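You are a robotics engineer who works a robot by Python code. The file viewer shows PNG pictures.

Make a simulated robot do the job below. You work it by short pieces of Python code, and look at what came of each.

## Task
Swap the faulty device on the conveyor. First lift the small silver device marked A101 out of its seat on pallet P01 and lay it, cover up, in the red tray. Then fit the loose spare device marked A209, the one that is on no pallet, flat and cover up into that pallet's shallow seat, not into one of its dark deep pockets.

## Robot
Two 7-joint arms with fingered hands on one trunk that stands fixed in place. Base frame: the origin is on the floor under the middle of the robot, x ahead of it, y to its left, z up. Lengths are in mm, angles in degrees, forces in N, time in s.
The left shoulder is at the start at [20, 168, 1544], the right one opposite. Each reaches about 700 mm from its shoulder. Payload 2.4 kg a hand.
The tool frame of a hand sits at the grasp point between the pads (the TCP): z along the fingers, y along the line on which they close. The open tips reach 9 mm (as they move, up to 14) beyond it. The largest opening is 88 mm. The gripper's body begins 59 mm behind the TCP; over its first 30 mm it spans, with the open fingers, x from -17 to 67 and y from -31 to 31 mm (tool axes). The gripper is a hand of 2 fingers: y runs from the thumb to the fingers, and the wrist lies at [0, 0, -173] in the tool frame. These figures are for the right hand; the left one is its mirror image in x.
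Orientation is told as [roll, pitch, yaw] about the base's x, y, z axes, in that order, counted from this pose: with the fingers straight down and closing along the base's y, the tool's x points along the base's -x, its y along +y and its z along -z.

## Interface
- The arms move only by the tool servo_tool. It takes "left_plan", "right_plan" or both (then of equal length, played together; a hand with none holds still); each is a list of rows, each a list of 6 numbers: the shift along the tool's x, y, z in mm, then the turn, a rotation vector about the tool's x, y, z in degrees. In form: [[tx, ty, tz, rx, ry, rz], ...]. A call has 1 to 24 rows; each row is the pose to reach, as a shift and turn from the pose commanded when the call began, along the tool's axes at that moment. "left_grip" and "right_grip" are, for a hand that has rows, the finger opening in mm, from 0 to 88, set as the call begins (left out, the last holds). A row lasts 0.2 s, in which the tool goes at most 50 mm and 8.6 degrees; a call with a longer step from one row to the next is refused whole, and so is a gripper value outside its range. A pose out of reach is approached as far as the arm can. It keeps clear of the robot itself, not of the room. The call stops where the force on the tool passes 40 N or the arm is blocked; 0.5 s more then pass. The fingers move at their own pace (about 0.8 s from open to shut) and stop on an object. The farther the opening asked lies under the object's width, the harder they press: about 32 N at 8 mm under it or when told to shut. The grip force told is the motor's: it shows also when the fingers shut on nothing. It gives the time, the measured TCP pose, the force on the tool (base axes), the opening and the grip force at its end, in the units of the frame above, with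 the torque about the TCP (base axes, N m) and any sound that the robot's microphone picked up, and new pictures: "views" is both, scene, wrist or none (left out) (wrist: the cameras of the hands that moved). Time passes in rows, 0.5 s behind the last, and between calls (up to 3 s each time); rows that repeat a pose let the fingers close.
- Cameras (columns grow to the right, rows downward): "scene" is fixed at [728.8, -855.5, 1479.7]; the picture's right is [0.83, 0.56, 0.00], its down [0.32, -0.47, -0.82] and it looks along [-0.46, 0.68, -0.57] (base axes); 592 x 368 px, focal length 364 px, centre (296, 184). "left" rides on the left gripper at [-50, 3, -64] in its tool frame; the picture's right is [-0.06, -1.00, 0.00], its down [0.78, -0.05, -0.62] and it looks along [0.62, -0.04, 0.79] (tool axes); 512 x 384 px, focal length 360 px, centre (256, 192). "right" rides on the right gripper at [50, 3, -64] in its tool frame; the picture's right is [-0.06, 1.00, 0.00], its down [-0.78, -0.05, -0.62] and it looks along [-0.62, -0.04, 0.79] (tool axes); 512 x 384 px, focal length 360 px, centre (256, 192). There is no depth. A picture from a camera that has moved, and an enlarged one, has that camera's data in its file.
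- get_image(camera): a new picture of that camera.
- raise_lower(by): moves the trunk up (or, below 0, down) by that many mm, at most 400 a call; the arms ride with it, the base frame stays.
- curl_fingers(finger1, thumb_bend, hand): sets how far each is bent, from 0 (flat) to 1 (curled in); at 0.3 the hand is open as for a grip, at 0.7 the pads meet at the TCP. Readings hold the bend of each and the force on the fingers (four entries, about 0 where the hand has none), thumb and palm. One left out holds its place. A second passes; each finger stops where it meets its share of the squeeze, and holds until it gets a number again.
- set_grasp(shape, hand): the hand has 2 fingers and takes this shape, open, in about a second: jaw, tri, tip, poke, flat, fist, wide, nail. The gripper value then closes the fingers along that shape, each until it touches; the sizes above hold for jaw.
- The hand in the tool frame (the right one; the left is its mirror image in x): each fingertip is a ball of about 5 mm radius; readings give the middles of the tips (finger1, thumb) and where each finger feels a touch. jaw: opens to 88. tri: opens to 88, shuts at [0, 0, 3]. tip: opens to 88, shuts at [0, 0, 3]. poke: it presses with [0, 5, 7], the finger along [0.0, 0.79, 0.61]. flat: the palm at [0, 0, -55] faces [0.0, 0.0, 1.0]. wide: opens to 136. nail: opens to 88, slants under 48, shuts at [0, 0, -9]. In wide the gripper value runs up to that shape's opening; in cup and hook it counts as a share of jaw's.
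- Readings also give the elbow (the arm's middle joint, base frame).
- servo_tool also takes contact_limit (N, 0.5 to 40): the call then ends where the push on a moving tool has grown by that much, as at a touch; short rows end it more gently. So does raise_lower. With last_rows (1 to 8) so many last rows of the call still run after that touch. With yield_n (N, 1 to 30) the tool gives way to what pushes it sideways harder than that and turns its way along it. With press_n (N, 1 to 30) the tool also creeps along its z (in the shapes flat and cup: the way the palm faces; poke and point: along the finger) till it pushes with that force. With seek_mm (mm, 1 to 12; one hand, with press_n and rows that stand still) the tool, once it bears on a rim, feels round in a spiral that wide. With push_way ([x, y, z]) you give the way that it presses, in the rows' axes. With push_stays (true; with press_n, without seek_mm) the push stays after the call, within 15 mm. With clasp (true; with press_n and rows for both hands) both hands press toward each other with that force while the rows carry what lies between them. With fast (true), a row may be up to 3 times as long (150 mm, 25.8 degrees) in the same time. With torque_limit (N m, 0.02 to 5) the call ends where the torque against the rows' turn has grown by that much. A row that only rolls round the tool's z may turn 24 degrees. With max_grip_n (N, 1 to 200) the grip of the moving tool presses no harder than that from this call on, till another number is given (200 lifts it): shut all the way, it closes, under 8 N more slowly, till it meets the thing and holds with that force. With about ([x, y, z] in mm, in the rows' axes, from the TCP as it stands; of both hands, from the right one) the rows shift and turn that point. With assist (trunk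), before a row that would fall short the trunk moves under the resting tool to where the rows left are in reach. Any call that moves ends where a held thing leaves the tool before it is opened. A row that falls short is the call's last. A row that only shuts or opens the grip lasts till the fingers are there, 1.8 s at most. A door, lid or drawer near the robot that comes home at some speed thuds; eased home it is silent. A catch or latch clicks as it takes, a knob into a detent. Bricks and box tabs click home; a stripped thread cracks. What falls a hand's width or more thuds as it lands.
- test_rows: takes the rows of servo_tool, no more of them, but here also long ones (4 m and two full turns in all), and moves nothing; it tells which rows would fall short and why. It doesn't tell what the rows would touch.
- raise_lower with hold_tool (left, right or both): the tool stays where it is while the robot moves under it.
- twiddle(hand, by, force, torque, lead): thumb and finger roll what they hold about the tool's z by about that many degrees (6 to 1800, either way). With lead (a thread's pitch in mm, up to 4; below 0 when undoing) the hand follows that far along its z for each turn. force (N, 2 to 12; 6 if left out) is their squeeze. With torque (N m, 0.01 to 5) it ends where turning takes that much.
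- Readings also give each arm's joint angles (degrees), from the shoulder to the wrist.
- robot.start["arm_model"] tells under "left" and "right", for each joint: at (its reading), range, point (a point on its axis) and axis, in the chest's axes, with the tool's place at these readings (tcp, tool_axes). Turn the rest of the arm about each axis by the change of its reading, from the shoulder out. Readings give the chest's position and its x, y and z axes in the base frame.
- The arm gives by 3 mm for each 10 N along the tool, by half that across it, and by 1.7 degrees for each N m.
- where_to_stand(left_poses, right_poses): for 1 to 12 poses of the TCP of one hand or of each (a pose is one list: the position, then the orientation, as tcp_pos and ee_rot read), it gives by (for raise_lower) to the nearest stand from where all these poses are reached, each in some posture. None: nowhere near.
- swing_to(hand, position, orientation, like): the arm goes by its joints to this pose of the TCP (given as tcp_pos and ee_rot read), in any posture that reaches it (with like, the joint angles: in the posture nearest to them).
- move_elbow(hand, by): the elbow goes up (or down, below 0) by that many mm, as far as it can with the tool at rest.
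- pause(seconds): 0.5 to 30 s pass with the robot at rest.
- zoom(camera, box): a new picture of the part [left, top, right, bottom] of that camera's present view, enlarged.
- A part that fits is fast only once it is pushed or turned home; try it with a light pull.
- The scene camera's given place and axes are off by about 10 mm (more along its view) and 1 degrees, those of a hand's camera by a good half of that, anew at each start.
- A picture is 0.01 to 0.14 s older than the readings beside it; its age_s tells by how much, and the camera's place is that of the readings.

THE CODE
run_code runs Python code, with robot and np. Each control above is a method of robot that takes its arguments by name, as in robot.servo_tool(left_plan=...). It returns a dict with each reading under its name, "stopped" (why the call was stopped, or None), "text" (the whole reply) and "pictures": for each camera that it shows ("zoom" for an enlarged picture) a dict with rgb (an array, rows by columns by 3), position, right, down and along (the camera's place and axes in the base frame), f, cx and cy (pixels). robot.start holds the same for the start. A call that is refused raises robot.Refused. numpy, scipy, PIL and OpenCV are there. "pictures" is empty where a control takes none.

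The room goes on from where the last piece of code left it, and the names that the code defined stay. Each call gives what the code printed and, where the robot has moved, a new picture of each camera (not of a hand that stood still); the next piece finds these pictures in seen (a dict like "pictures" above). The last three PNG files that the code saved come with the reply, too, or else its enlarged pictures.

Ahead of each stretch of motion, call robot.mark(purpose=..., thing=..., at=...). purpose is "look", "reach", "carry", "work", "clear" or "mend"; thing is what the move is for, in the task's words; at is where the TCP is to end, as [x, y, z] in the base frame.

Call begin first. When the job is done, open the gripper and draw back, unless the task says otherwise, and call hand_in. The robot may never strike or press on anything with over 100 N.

Request:
begin()

```text
The code runs in /workdir/runs/start0.
clock: 0.0
left_tcp_pos: [303.2, -18.9, 1262.2]
left_ee_rot: [0.0, 0.1, 0.0]
left_ft_force: [-1.0, -0.2, 0.1]
left_moment: [0.01, 0.0, -0.01]
left_gripper_width: 87.8
left_grip_force: 0.0
left_shape: jaw
left_bend: [0.3, 0.3]
left_finger forces: [0.0, 0.1, 0.0, 0.0, 0.0, 0.0]
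left_fingertips: [[-0.1, 49.2, 3.4], [0.4, -50.7, 3.1]]
left_joint angles: [79.5, 18.7, -101.3, 107.9, -104.3, 79.3, 1.6]
left_elbow: [279.0, 230.0, 1490.6]
right_tcp_pos: [211.7, -289.8, 1239.7]
right_ee_rot: [0.0, 0.1, 0.1]
right_ft_force: [0.1, -0.2, 0.2]
right_moment: [0.0, 0.01, -0.01]
right_gripper_width: 88.0
right_grip_force: 0.0
right_shape: jaw
right_bend: [0.3, 0.3]
right_finger forces: [0.0, 0.0, 0.0, 0.1, 0.1, 0.0]
right_fingertips: [[-0.3, 49.3, 3.7], [0.4, -49.4, 3.0]]
right_joint angles: [-36.0, 91.6, 0.4, 133.1, 64.8, -63.9, -40.5]
right_elbow: [46.0, -438.0, 1533.8]
trunk travel left (down, up): [-772.0, 78.0]
chest position: [3.1, -2.3, 1543.3]
chest axes: [[1.0, 0.0, -0.0031], [0.0, 1.0, 0.0014], [0.0031, -0.0014, 1.0]]
at 0 s; pictures: scene, right, left
```

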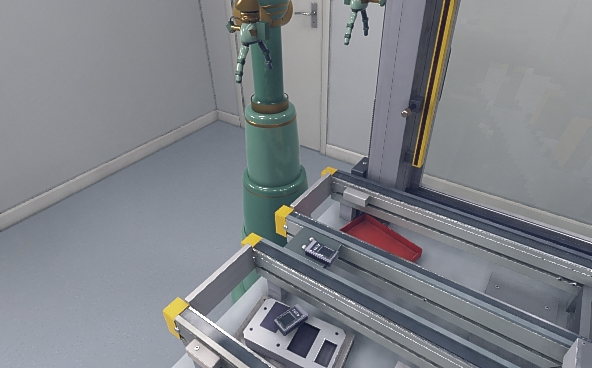

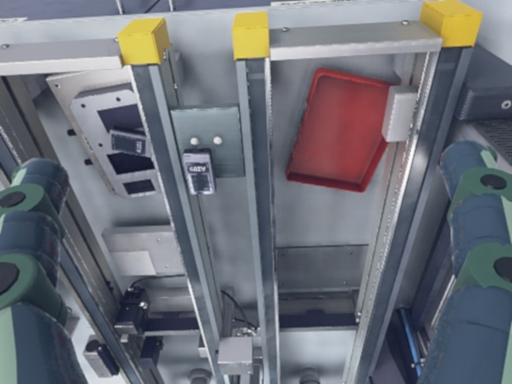

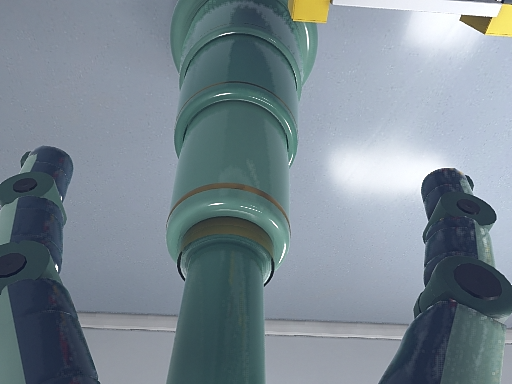

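```python
import numpy as np, json
from PIL import Image
print(robot.start.keys())
for k,v in robot.start['pictures'].items():
    print(k, {a:(np.round(b,3).tolist() if a!='rgb' else b.shape) for a,b in v.items()})
print(robot.start['arm_model'])
z=robot.zoom(camera='scene',box=[220,270,380,368]); Image.fromarray(z['pictures']['zoom']['rgb']).save('z1.png')
print({a:(np.round(b,3).tolist() if a!='rgb' else b.shape) for a,b in z['pictures']['zoom'].items()})
z=robot.zoom(camera='scene',box=[270,190,430,290]); Image.fromarray(z['pictures']['zoom']['rgb']).save('z2.png')
z=robot.zoom(camera='right',box=[40,50,260,215]); Image.fromarray(z['pictures']['zoom']['rgb']).save('z3.png')
```

```text
dict_keys(['stopped', 'text', 'clock', 'left_tcp_pos', 'left_ee_rot', 'left_ft_force', 'left_moment', 'left_gripper_width', 'left_grip_force', 'left_shape', 'left_bend', 'left_finger forces', 'left_fingertips', 'left_joint angles', 'left_elbow', 'right_tcp_pos', 'right_ee_rot', 'right_ft_force', 'right_moment', 'right_gripper_width', 'right_grip_force', 'right_shape', 'right_bend', 'right_finger forces', 'right_fingertips', 'right_joint angles', 'right_elbow', 'trunk travel left (down, up)', 'chest position', 'chest axes', 'pictures', 'arm_model'])
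scene {'position': [728.8, -855.5, 1479.7], 'right': [0.825, 0.565, 0.0], 'down': [0.323, -0.473, -0.82], 'along': [-0.463, 0.677, -0.573], 'f': 364.5, 'cx': 296.0, 'cy': 184.0, 'age_s': 0.017, 'rgb': (368, 592, 3)}
right {'position': [161.0, -285.3, 1302.7], 'right': [0.063, 0.998, -0.0], 'down': [0.785, -0.049, 0.618], 'along': [0.616, -0.039, -0.786], 'f': 360.5, 'cx': 256.0, 'cy': 192.0, 'age_s': 0.029, 'rgb': (384, 512, 3)}
left {'position': [353.1, -14.8, 1327.7], 'right': [0.061, -0.998, 0.0], 'down': [-0.785, -0.048, 0.617], 'along': [-0.616, -0.038, -0.787], 'f': 360.5, 'cx': 256.0, 'cy': 192.0, 'age_s': 0.035, 'rgb': (384, 512, 3)}
{'left': {'at': [79.5, 18.72, -101.29, 107.95, -104.32, 79.34, 1.56], 'range': [[-66.0, 170.0], [-23.0, 147.0], [-147.0, 147.0], [2.0, 144.0], [-164.0, 164.0], [-115.0, 115.0], [-172.0, 172.0]], 'point': [[16.2, 105.9, 0.2], [16.2, 170.0, 0.2], [91.8, 196.0, -13.7], [275.7, 231.2, -52.8], [300.2, 153.2, -74.0], [295.8, -13.6, -105.2], [296.1, -13.7, -160.2]], 'axis': [[0.0, -1.0, 0.0014], [0.1799, 0.0014, 0.9837], [-0.9316, -0.3207, 0.1708], [-0.2382, 0.1841, -0.9536], [0.026, 0.9827, 0.1833], [0.9996, -0.0273, 0.0043], [-0.0043, 0.0019, 1.0]], 'slides': [False, False, False, False, False, False, False], 'tcp': [296.6, -13.9, -278.2], 'tool_axes': [[-1.0, 0.0001, -0.0043], [0.0001, 1.0, -0.0019], [0.0043, -0.0019, -1.0]]}, 'right': {'at': [-35.96, 91.58, 0.44, 133.06, 64.82, -63.86, -40.46], 'range': [[-66.0, 170.0], [-23.0, 147.0], [-147.0, 147.0], [2.0, 144.0], [-164.0, 164.0], [-115.0, 115.0], [-172.0, 172.0]], 'point': [[16.2, -101.6, 0.5], [16.2, -165.7, 0.6], [17.5, -246.8, 2.6], [43.0, -436.0, -8.8], [105.3, -401.6, -54.3], [204.5, -285.8, -128.9], [204.8, -285.9, -183.9]], 'axis': [[0.0, -1.0, 0.0014], [-0.8109, 0.0008, 0.5852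], [0.0162, -0.9996, 0.0238], [0.5787, 0.0288, 0.815], [0.5847, 0.6821, -0.4392], [0.7607, -0.6491, 0.0048], [0.0046, -0.0019, -1.0]], 'slides': [False, False, False, False, False, False, False], 'tcp': [205.3, -286.1, -301.9], 'tool_axes': [[-1.0, 0.0002, -0.0046], [0.0002, 1.0, -0.0019], [0.0046, -0.0019, -1.0]]}}
{'position': [728.8, -855.5, 1479.7], 'right': [0.825, 0.565, 0.0], 'down': [0.323, -0.473, -0.82], 'along': [-0.463, 0.677, -0.573], 'f': 1348.8, 'cx': 281.2, 'cy': -312.8, 'age_s': 0.017, 'rgb': (368, 592, 3)}
at 0 s; pictures: z1.png, z2.png, z3.png
```

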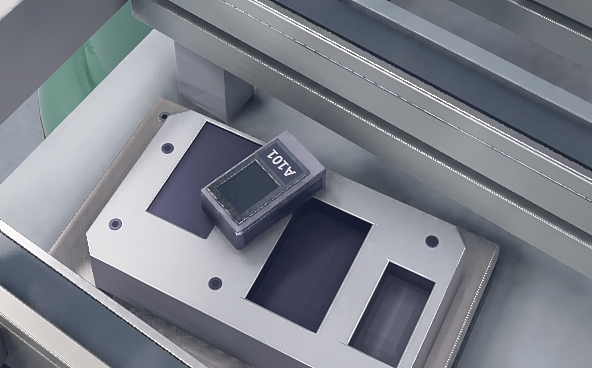

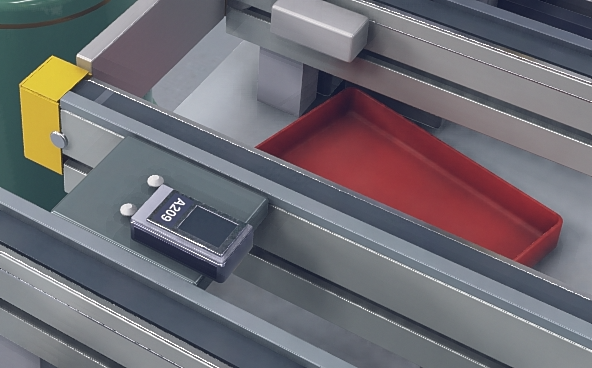

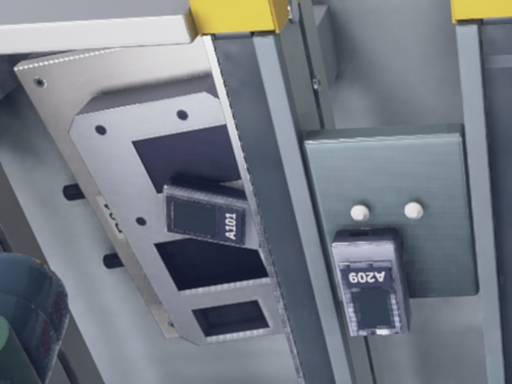

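```python
Z={}
def zoom(name,cam,box,up=2):
    z=robot.zoom(camera=cam,box=box)['pictures']['zoom']; Z[name]=z
    im=Image.fromarray(z['rgb']); im=im.resize((im.width*up,im.height*up),Image.LANCZOS); im.save(name+'.png'); return z
zoom('sA','scene',[250,295,340,351])
zoom('sB','scene',[280,222,360,272])
zoom('rA','right',[85,105,171,169.5])
```

```text
at 0 s; pictures: sA.png, sB.png, rA.png
```

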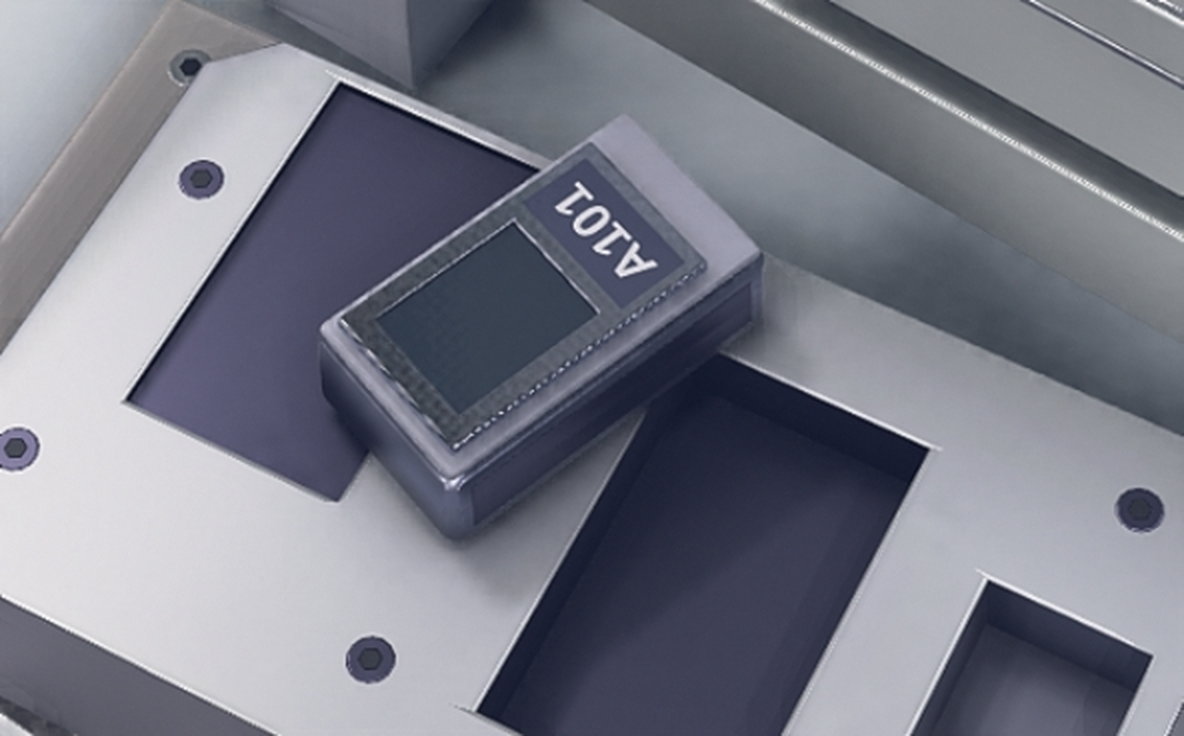

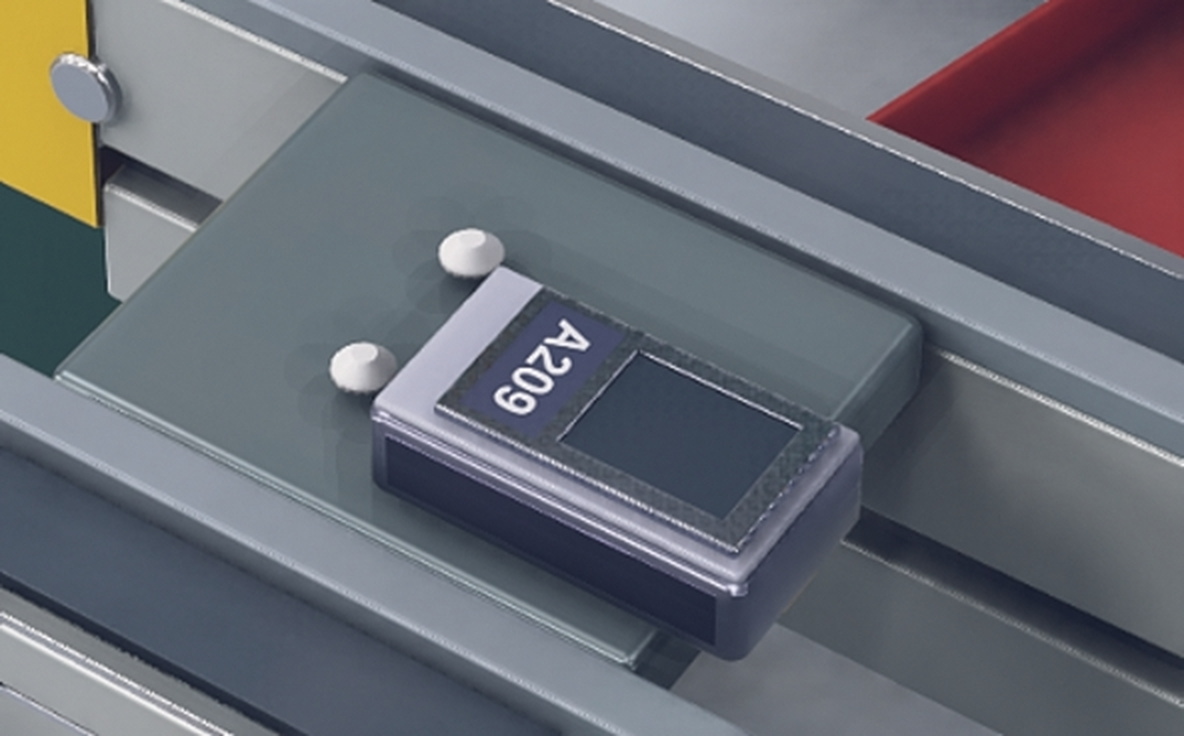

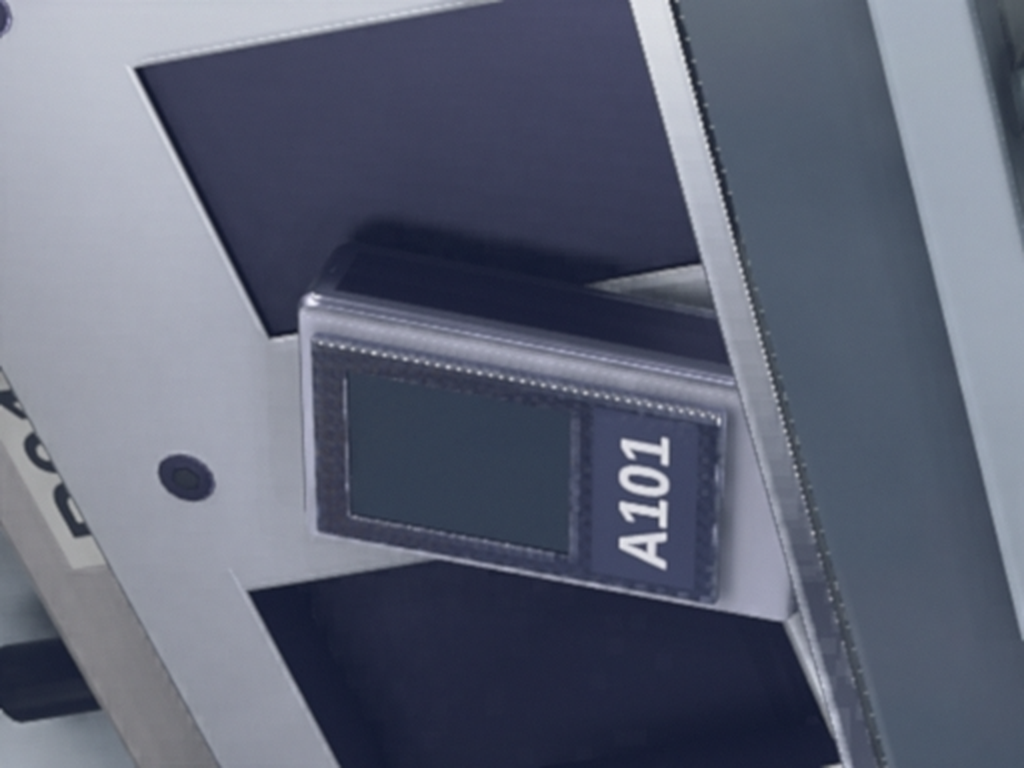

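```python
zoom('rB','right',[160,135,246,199.5])
zoom('rT','right',[240,40,460,205])
zoom('sP','scene',[160,220,400,368])
```

```text
at 0 s; pictures: rB.png, rT.png, sP.png
```

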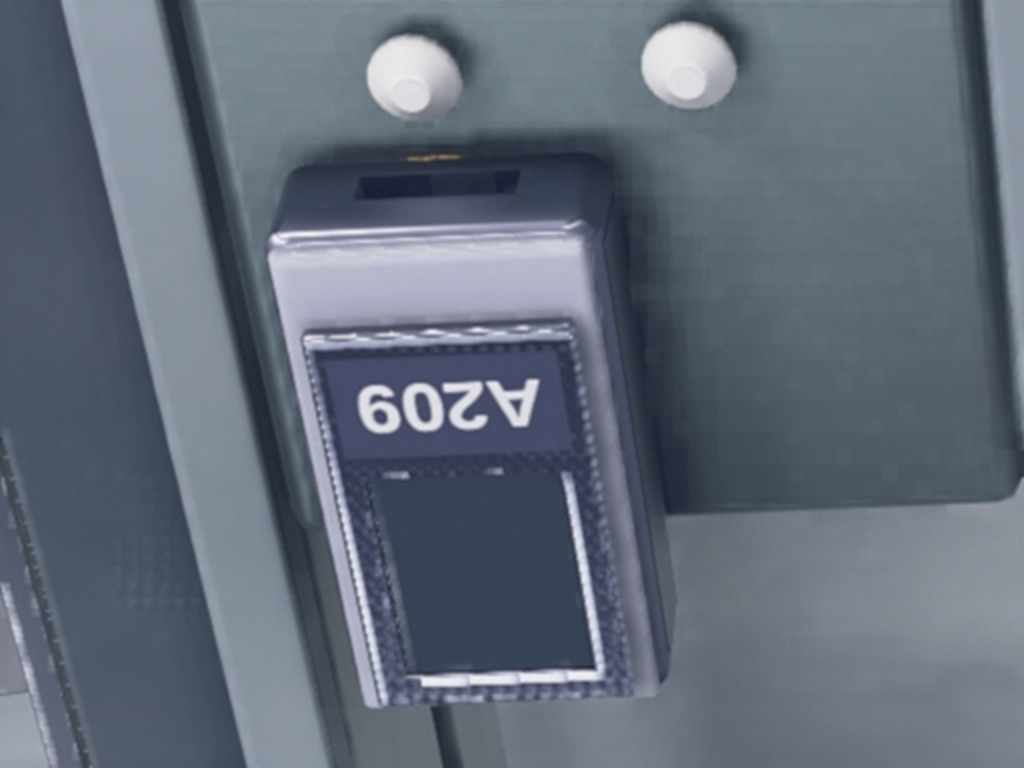

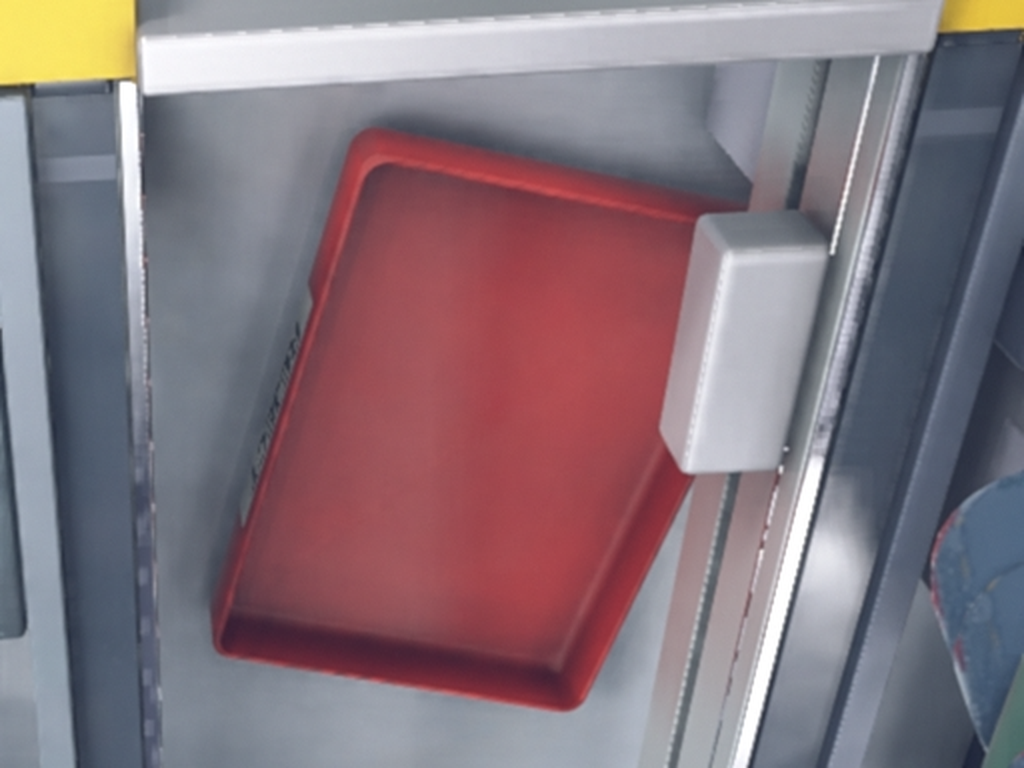

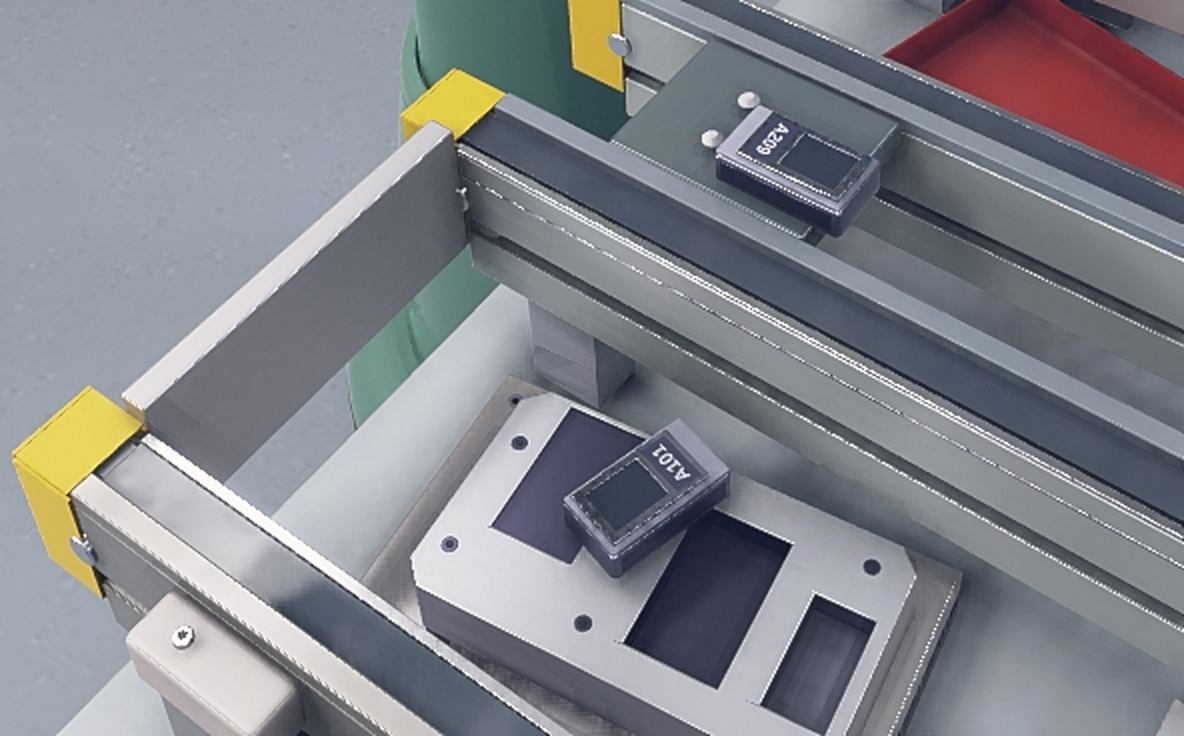

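```python
def ray(c,uv,up=2):
    u,v=(np.array(uv,float))/up
    d=np.array(c['along'])+np.array(c['right'])*(u-c['cx'])/c['f']+np.array(c['down'])*(v-c['cy'])/c['f']
    return np.array(c['position'],float),d/np.linalg.norm(d)
def tri(*rs):
    A=np.zeros((3,3));b=np.zeros(3)
    for o,d in rs:
        M=np.eye(3)-np.outer(d,d);A+=M;b+=M@o
    p=np.linalg.solve(A,b)
    return p,[np.linalg.norm(np.cross(p-o,d)) for o,d in rs]
def onz(c,uv,z,up=2):
    o,d=ray(c,uv,up);return o+d*(z-o[2])/d[2]
def proj(c,p,up=1):
    q=np.array(p,float)-np.array(c['position']);a=q@np.array(c['along'])
    return np.array([c['cx']+c['f']*(q@np.array(c['right']))/a,c['cy']+c['f']*(q@np.array(c['down']))/a])*up
np.set_printoptions(precision=1,suppress=True)
corr={'A_s1':('sA',(516,221),'rA',(574,408)),'A_s2':('sA',(599,313),'rA',(570,556)),'A_s3':('sA',(457,414),'rA',(349,516)),'A_s4':('sA',(378,319),'rA',(346,373)),
'screw':('sA',(371,659),'rA',(186,477)),'seat1':('sA',(127,402),'rA',(135,68)),'seat2':('sA',(338,500),'rA',(270,338)),'pk':('sA',(474,711),'rA',(247,590)),
'B_s1':('sB',(640,352),'rB',(566,474)),'B_s2':('sB',(560,441),'rB',(376,478)),'B_s3':('sB',(724,520),'rB',(415,678)),'B_s4':('sB',(803,428),'rB',(597,672)),
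'btn1':('sB',(472,240),'rB',(686,82)),'btn2':('sB',(364,353),'rB',(409,96)),'plate':('sB',(918,322),'rB',(1015,497))}
for k,(a,u,b,v) in corr.items():
    p,e=tri(ray(Z[a],u),ray(Z[b],v));print(k,p,np.round(e,1))
zoom('rF','right',[0,0,256,192])
zoom('rG','right',[230,0,486,192])
zoom('sT','scene',[290,160,450,260])
```

```text
A_s1 [ 438.  -481.3  817.7] [14.7 14.7]
A_s2 [ 459.3 -488.   818.4] [14.2 14.2]
A_s3 [ 451.  -514.8  818.8] [14.3 14.3]
A_s4 [ 430.4 -508.4  818.7] [14.8 14.8]
screw [ 455.7 -544.9  798. ] [14.6 14.6]
seat1 [ 396.5 -531.3  797.8] [14.9 14.9]
seat2 [ 435.5 -526.6  798.2] [14.8 14.8]
pk [ 473.9 -542.8  797.9] [14.3 14.3]
B_s1 [ 445.9 -358.8  911.7] [13.2 13.2]
B_s2 [ 445.2 -380.3  911.4] [13.1 13.1]
B_s3 [ 473.4 -380.9  911.9] [12.8 12.8]
B_s4 [ 474.  -359.4  912.1] [13.1 13.1]
btn1 [ 404.5 -340.4  898.1] [13.7 13.7]
btn2 [ 404.  -370.5  898.7] [13.8 13.8]
plate [ 468.2 -310.4  889.9] [13.3 13.3]
at 0 s; pictures: rF.png, rG.png, sT.png
```

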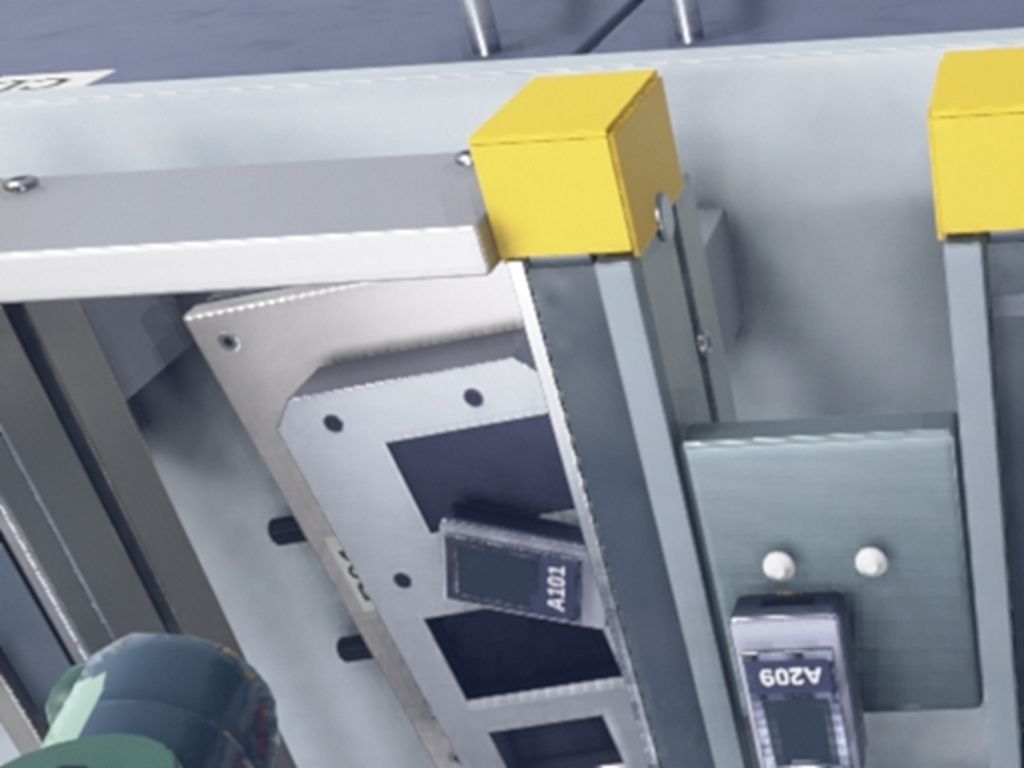

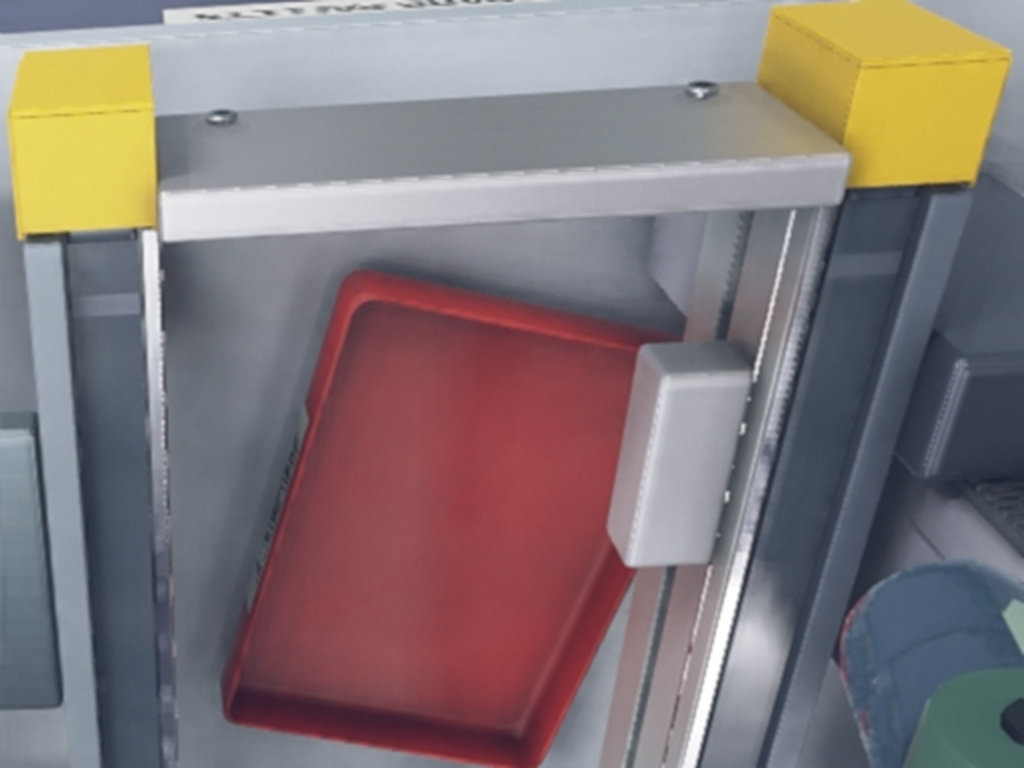

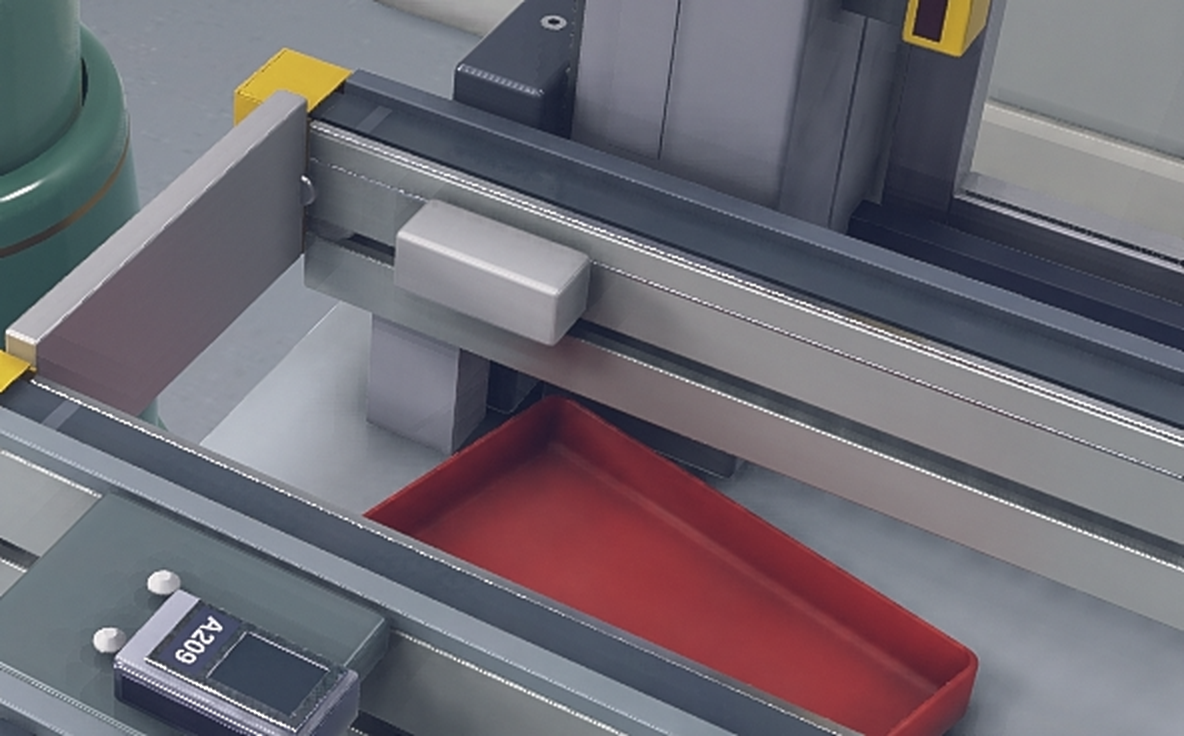

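```python
corr2={'y2a':('sP',(455,69),'rF',(608,134)),'y2b':('sP',(505,93),'rF',(637,252)),'y2c':('sP',(402,108),'rF',(472,143)),
'y4a':('sT',(284,49),'rG',(1009,56)),'y4b':('sT',(352,71),'rG',(975,183)),'y4c':('sT',(235,92),'rG',(862,66)),
'tr1':('sT',(975,655),'rT',(577,710)),'blk1':('sT',(396,234),'rT',(728,250)),'blk2':('sT',(556,291),'rT',(686,472)),'plt':('sP',(707,41),'rF',(953,432)),
'scr2':('sP',(449,544),'rF',(334,423)),'scr3':('sP',(519,442),'rF',(473,398))}
for k,(a,u,b,v) in corr2.items():
    p,e=tri(ray(Z[a],u),ray(Z[b],v));print(k,p,np.round(e,1))
for nm,poses in {'A':[[445,-495,808,0,0,74]],'Aup':[[445,-495,808,0,0,74],[445,-495,960,0,0,74]],'seat':[[412,-497,808,0,0,97],[412,-497,960,0,0,97]],'B0':[[450,-370,902,0,0,0]],'B180':[[450,-370,902,0,0,180]],'tray':[[470,-170,770,0,0,0],[470,-170,960,0,0,0]],
   'all':[[445,-495,808,0,0,74],[445,-495,960,0,0,74],[412,-497,808,0,0,97],[450,-370,902,0,0,0],[470,-170,770,0,0,0],[470,-170,960,0,0,0]]}.items():
    r=robot.where_to_stand(right_poses=poses);print(nm,r['text'])
zoom('sH','scene',[200,0,400,124])
zoom('sAll','scene',[0,0,592,368])
zoom('lAll','left',[0,0,512,384])
```

```text
y2a [ 270.2 -394.2  890.7] [14.5 14.5]
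y2b [ 301.6 -394.1  890.8] [13.9 13.9]
y2c [ 269.1 -430.3  894. ] [14.2 14.2]
y4a [273.4 -37.4 883.4] [13.6 13.6]
y4b [305.9 -37.2 884.2] [13.1 13.1]
y4c [273.4 -77.1 884.4] [13.6 13.6]
tr1 [605.2 -97.9 771.7] [14.1 14.1]
blk1 [ 365.1 -109.1  870.3] [13.7 13.7]
blk2 [ 433.1 -110.5  872.7] [13.2 13.2]
plt [ 362.4 -310.5  889.5] [12.9 12.9]
scr2 [ 386.9 -547.6  798.2] [14.7 14.7]
scr3 [ 380.6 -492.4  799. ] [15. 15.]
A by: None
Aup by: None
seat by: -500.0
B0 by: -500.0
B180 by: -500.0
tray by: -500.0
all by: None
at 0 s; pictures: scene, sH.png, sAll.png, lAll.png
```

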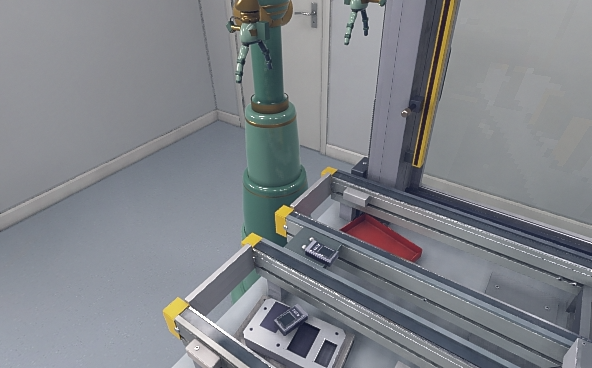

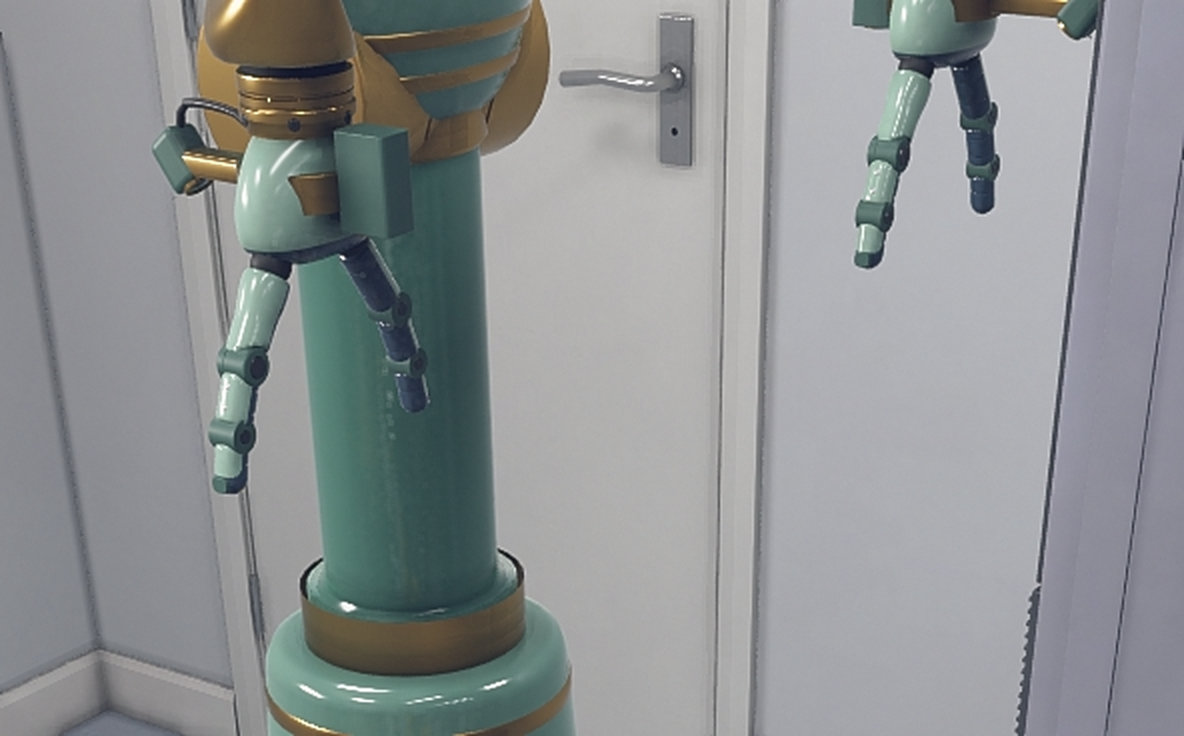

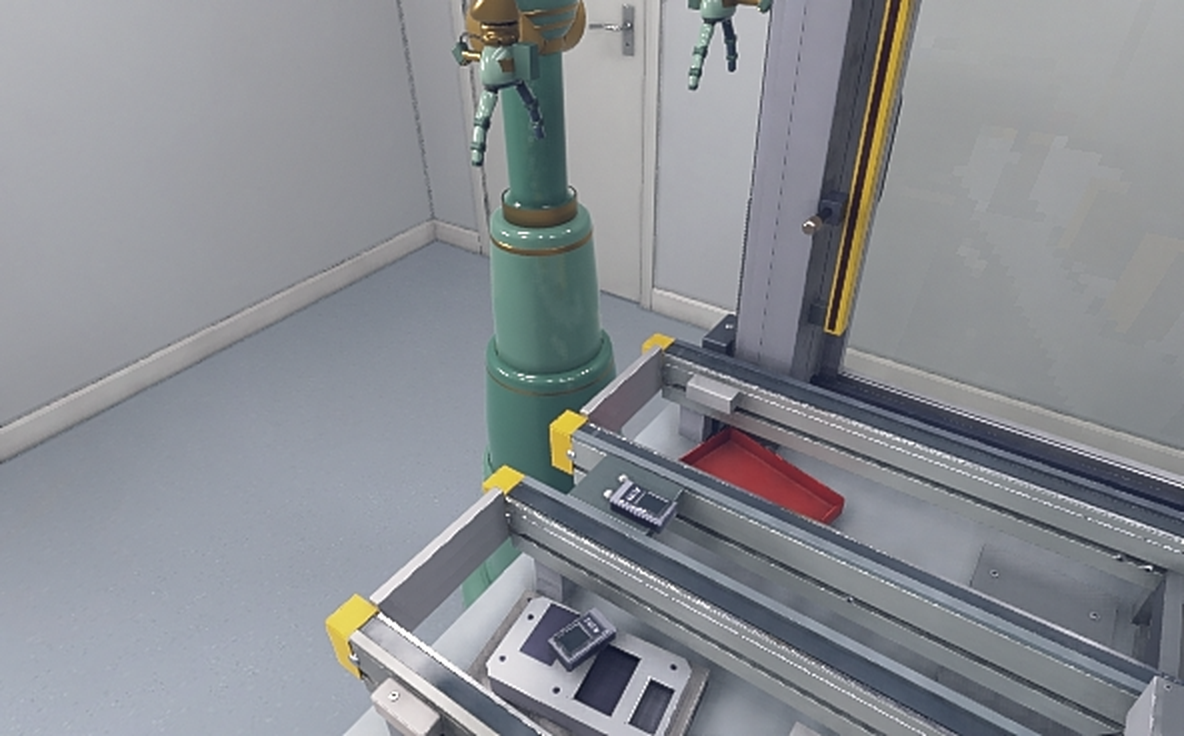

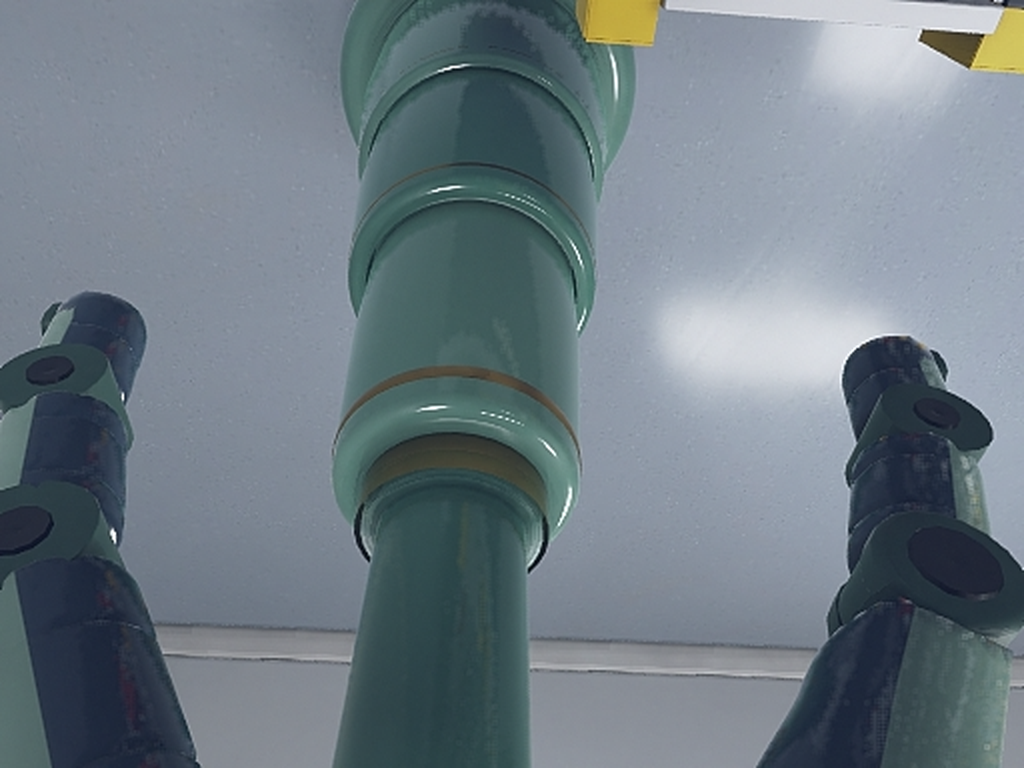

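```python
from scipy.spatial.transform import Rotation as Rot
from scipy.optimize import least_squares
R0=np.diag([-1.,1,-1])
def Rtool(rpy): return Rot.from_euler('xyz',rpy,degrees=True).as_matrix()@R0
st=robot.start
tips={}
for h in ('right','left'):
    R=Rtool(st[h+'_ee_rot']);p=np.array(st[h+'_tcp_pos'])
    for n,t in zip(('f','t'),st[h+'_fingertips']): tips[h[0]+n]=p+R@np.array(t)
for k,p in tips.items(): print(k,p,proj(Z['sH'],p,2), proj(st['pictures']['right'],p) if k[0]=='r' else proj(Z['lAll'],p,2))
for z in (600,900,1200): print(z,proj(Z['sAll'],[0,0,z],2),proj(Z['sH'],[0,0,z],2),proj(Z['lAll'],[0,0,z],2))
zoom('sRf','scene',[222,40,294,85])
zoom('sLf','scene',[320,5,392,50])
zoom('rAll','right',[0,0,512,384])
```

```text
rf [ 211.9 -240.5 1236. ] [353.1 388.8] [466.4 176.8]
rt [ 211.4 -339.2 1236.7] [166.8 460.5] [ 41.5 198.1]
lf [ 303.3   30.3 1258.8] [917.  211.9] [ 95.6 335.8]
lt [ 302.8  -69.6 1259.1] [801.1 260.8] [939.8 382.1]
600 [531.2 409.7] [ 388.5 1212.7] [478.8 226.4]
900 [522.9 271.8] [363.7 804.4] [464.8 400.4]
1200 [511.8  89.9] [331.  265.8] [429.8 833.1]
at 0 s; pictures: sRf.png, sLf.png, rAll.png
```

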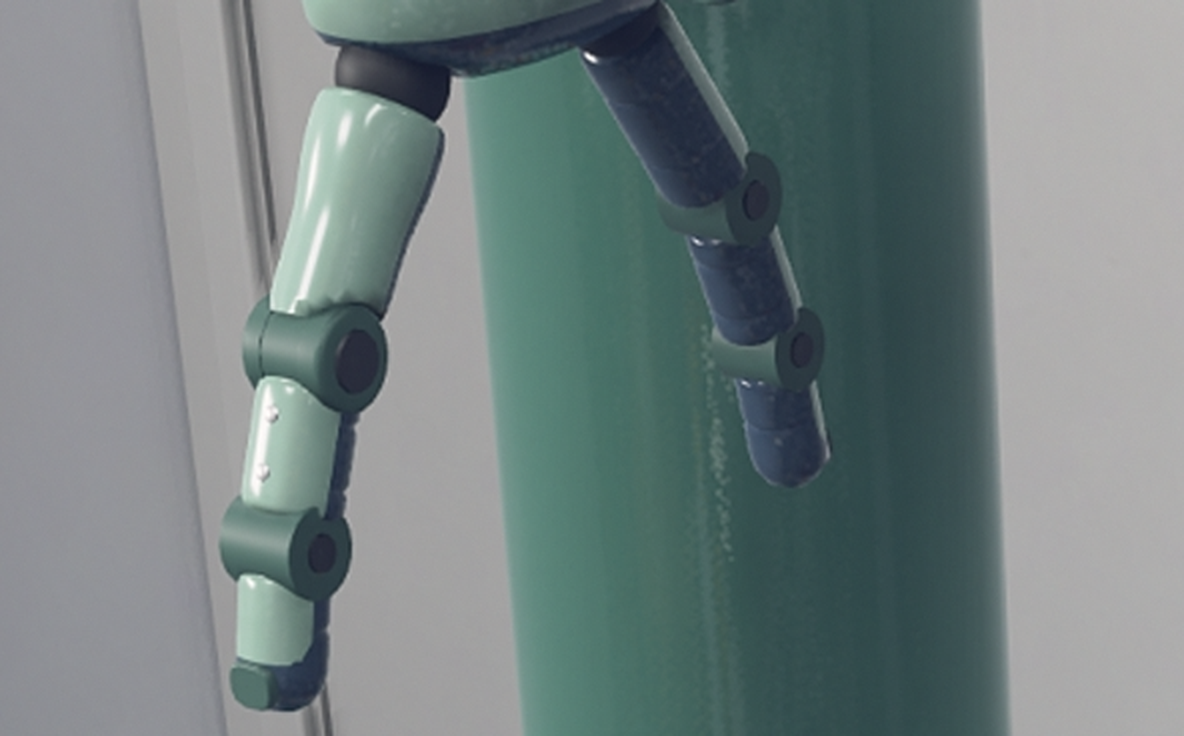

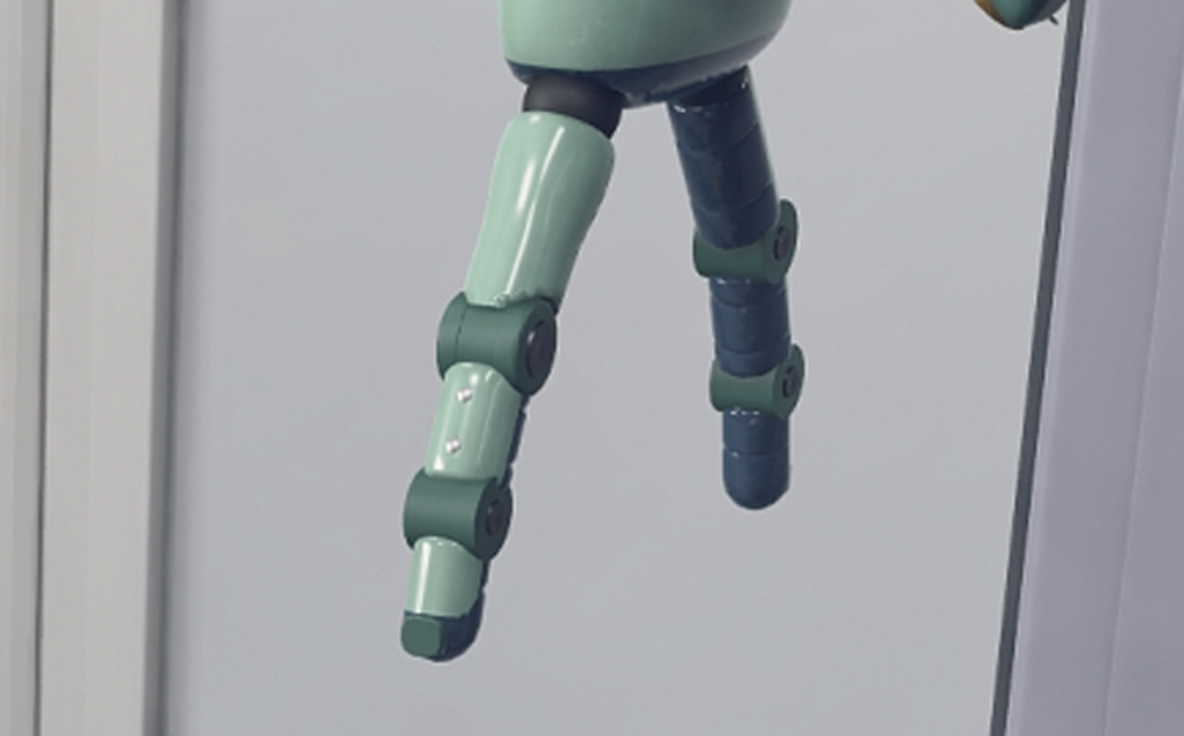

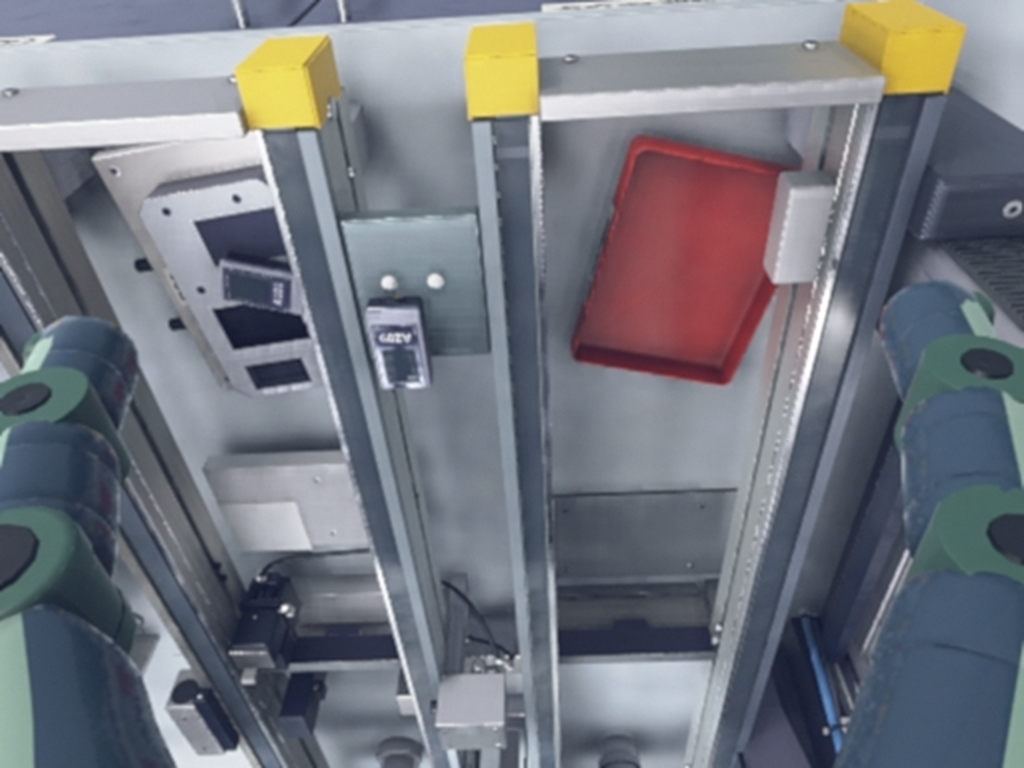

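```python
CAM={k:{'s':'scene','r':'right','l':'left'}[k[0]] for k in Z}
OBS=[]  # (image, point, uv(2x), sigma px)
for k,(a,u,b,v) in {**corr,**corr2}.items():
    s=6 if k in('plate','tr1','blk1','blk2','plt','y2c') else 2.5
    OBS+= [(a,k,u,s),(b,k,v,s)]
OBS+=[('sRf','rt',(285,668),6),('sRf','rf',(788,447),6),('sLf','lt',(443,622),6),('sLf','lf',(756,478),6),
      ('rAll','rt',(80,380),15),('rAll','rf',(938,340),15),('lAll','lf',(97,345),15),('lAll','lt',(895,388),15),
      ('lAll','y4a',(589,42),3),('lAll','y4c',(654,45),3)]
FIX=dict(tips)
PLANES=[['screw','seat1','seat2','pk','scr2','scr3'],['B_s1','B_s2','B_s3','B_s4'],['y2a','y2b','y4a','y4b','y4c'],['btn1','btn2']]
CI={'scene':0,'right':1,'left':2}
def corrcam(c,d):
    B=np.array([c['right'],c['down'],c['along']],float).T
    U,_,Vt=np.linalg.svd(B);B=U@Vt
    B2=B@Rot.from_rotvec(np.radians(d[:3])).as_matrix()
    return dict(position=np.array(c['position'])+B@d[3:6],right=B2[:,0],down=B2[:,1],along=B2[:,2],f=c['f'],cx=c['cx'],cy=c['cy'])
def BA(verbose=True,extra=None):
    global DEL,PT,COV
    names=sorted({o[1] for o in OBS if o[1] not in FIX})
    P0=[]
    for n in names:
        rs=[ray(Z[o[0]],o[2]) for o in OBS if o[1]==n]
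        P0.append(tri(*rs)[0])
    x0=np.r_[np.zeros(18),np.ravel(P0)]
    def res(x):
        D=x[:18].reshape(3,6);P=dict(zip(names,x[18:].reshape(-1,3)));P.update(FIX)
        cc={k:corrcam(Z[k],D[CI[CAM[k]]]) for k in {o[0] for o in OBS}}
        r=[(proj(cc[i],P[n],2)-np.array(uv))/s for i,n,uv,s in OBS]
        r.append(D[0]/np.array([.8,.8,.8,8,8,14]));r.append(D[1]/np.array([.45,.45,.45,3.5,3.5,5]));r.append(D[2]/np.array([.45,.45,.45,3.5,3.5,5]))
        for pl in PLANES:
            z=np.array([P[n][2] for n in pl]);r.append((z-z.mean())/0.4)
        if extra: r.append(extra(P))
        return np.concatenate(r)
    s=least_squares(res,x0,loss='soft_l1',f_scale=2)
    DEL=s.x[:18].reshape(3,6);PT=dict(zip(names,s.x[18:].reshape(-1,3)))
    COV=np.linalg.inv(s.jac.T@s.jac);sd=np.sqrt(np.diag(COV))
    if verbose:
        print('cost',s.cost,len(s.fun));print(np.array2string(DEL,precision=2));print(np.array2string(sd[:18].reshape(3,6),precision=2))
        for i,n in enumerate(names):print(n,PT[n],sd[18+3*i:21+3*i])
        for j,o in enumerate(OBS):
            e=s.fun[2*j:2*j+2]
            if np.abs(e).max()>2:print('big',o,e)
BA()
def C(k): return corrcam(Z[k],DEL[CI[CAM[k]]])
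```

```text
cost 10.337781435919272 163
[[ -0.34  -1.32   0.89  -9.95 -10.85  11.42]
 [ -0.15  -0.25  -0.23   0.24   1.49   0.3 ]
 [ -0.25   0.02   0.04   2.25  -0.76  -3.75]]
[[0.24 0.35 0.21 5.26 3.39 4.5 ]
 [0.27 0.19 0.29 1.13 1.18 1.14]
 [0.31 0.38 0.4  1.5  1.38 2.14]]
A_s1 [ 421.9 -487.7  833.5] [2.7 1.9 2.7]
A_s2 [ 442.7 -494.   834.2] [2.8 1.9 2.7]
A_s3 [ 435.  -520.4  834.5] [2.9 1.9 2.7]
A_s4 [ 414.9 -514.3  834.4] [2.8 1.9 2.7]
B_s1 [ 428.3 -366.6  925.4] [2.1 1.4 2.2]
B_s2 [ 427.9 -387.4  925.2] [2.2 1.4 2.2]
B_s3 [ 455.2 -387.8  925.4] [2.3 1.4 2.2]
B_s4 [ 455.5 -367.   925.5] [2.2 1.4 2.2]
blk1 [ 348.2 -130.2  889.4] [2.2 2.5 3.6]
blk2 [ 413.3 -130.7  890.6] [2.3 2.6 3.5]
btn1 [ 388.1 -349.4  912.7] [1.9 1.4 2.2]
btn2 [ 387.9 -378.6  912.9] [2.  1.4 2.2]
pk [ 457.4 -547.9  814.2] [3.1 2.1 2.8]
plate [ 449.2 -320.2  904.6] [2.2 1.6 2.5]
plt [ 347.5 -320.7  905. ] [2.5 2.1 3.8]
scr2 [ 373.  -553.4  814.3] [2.9 2.3 2.8]
scr3 [ 366.3 -499.4  814.4] [2.7 2.1 2.8]
screw [ 439.7 -550.2  814.3] [3.1 2.1 2.8]
seat1 [ 382.  -537.3  814.2] [2.8 2.1 2.8]
seat2 [ 419.9 -532.4  814.4] [2.9 2.1 2.8]
tr1 [ 578.7 -118.5  790.6] [3.  3.5 4.5]
y2a [ 258.9 -402.8  905.1] [1.9 1.8 2.3]
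y2b [ 289.5 -402.3  905.1] [2.  1.7 2.3]
y2c [ 258.2 -438.   907.7] [2.3 2.3 3.5]
y4a [260.8 -64.9 905.2] [1.9 2.2 2.3]
y4b [291.7 -64.  905.2] [1.9 2.2 2.3]
y4c [ 260.9 -101.3  905.1] [1.8 2.  2.3]
at 0 s; pictures: none, as the robot has not moved
```

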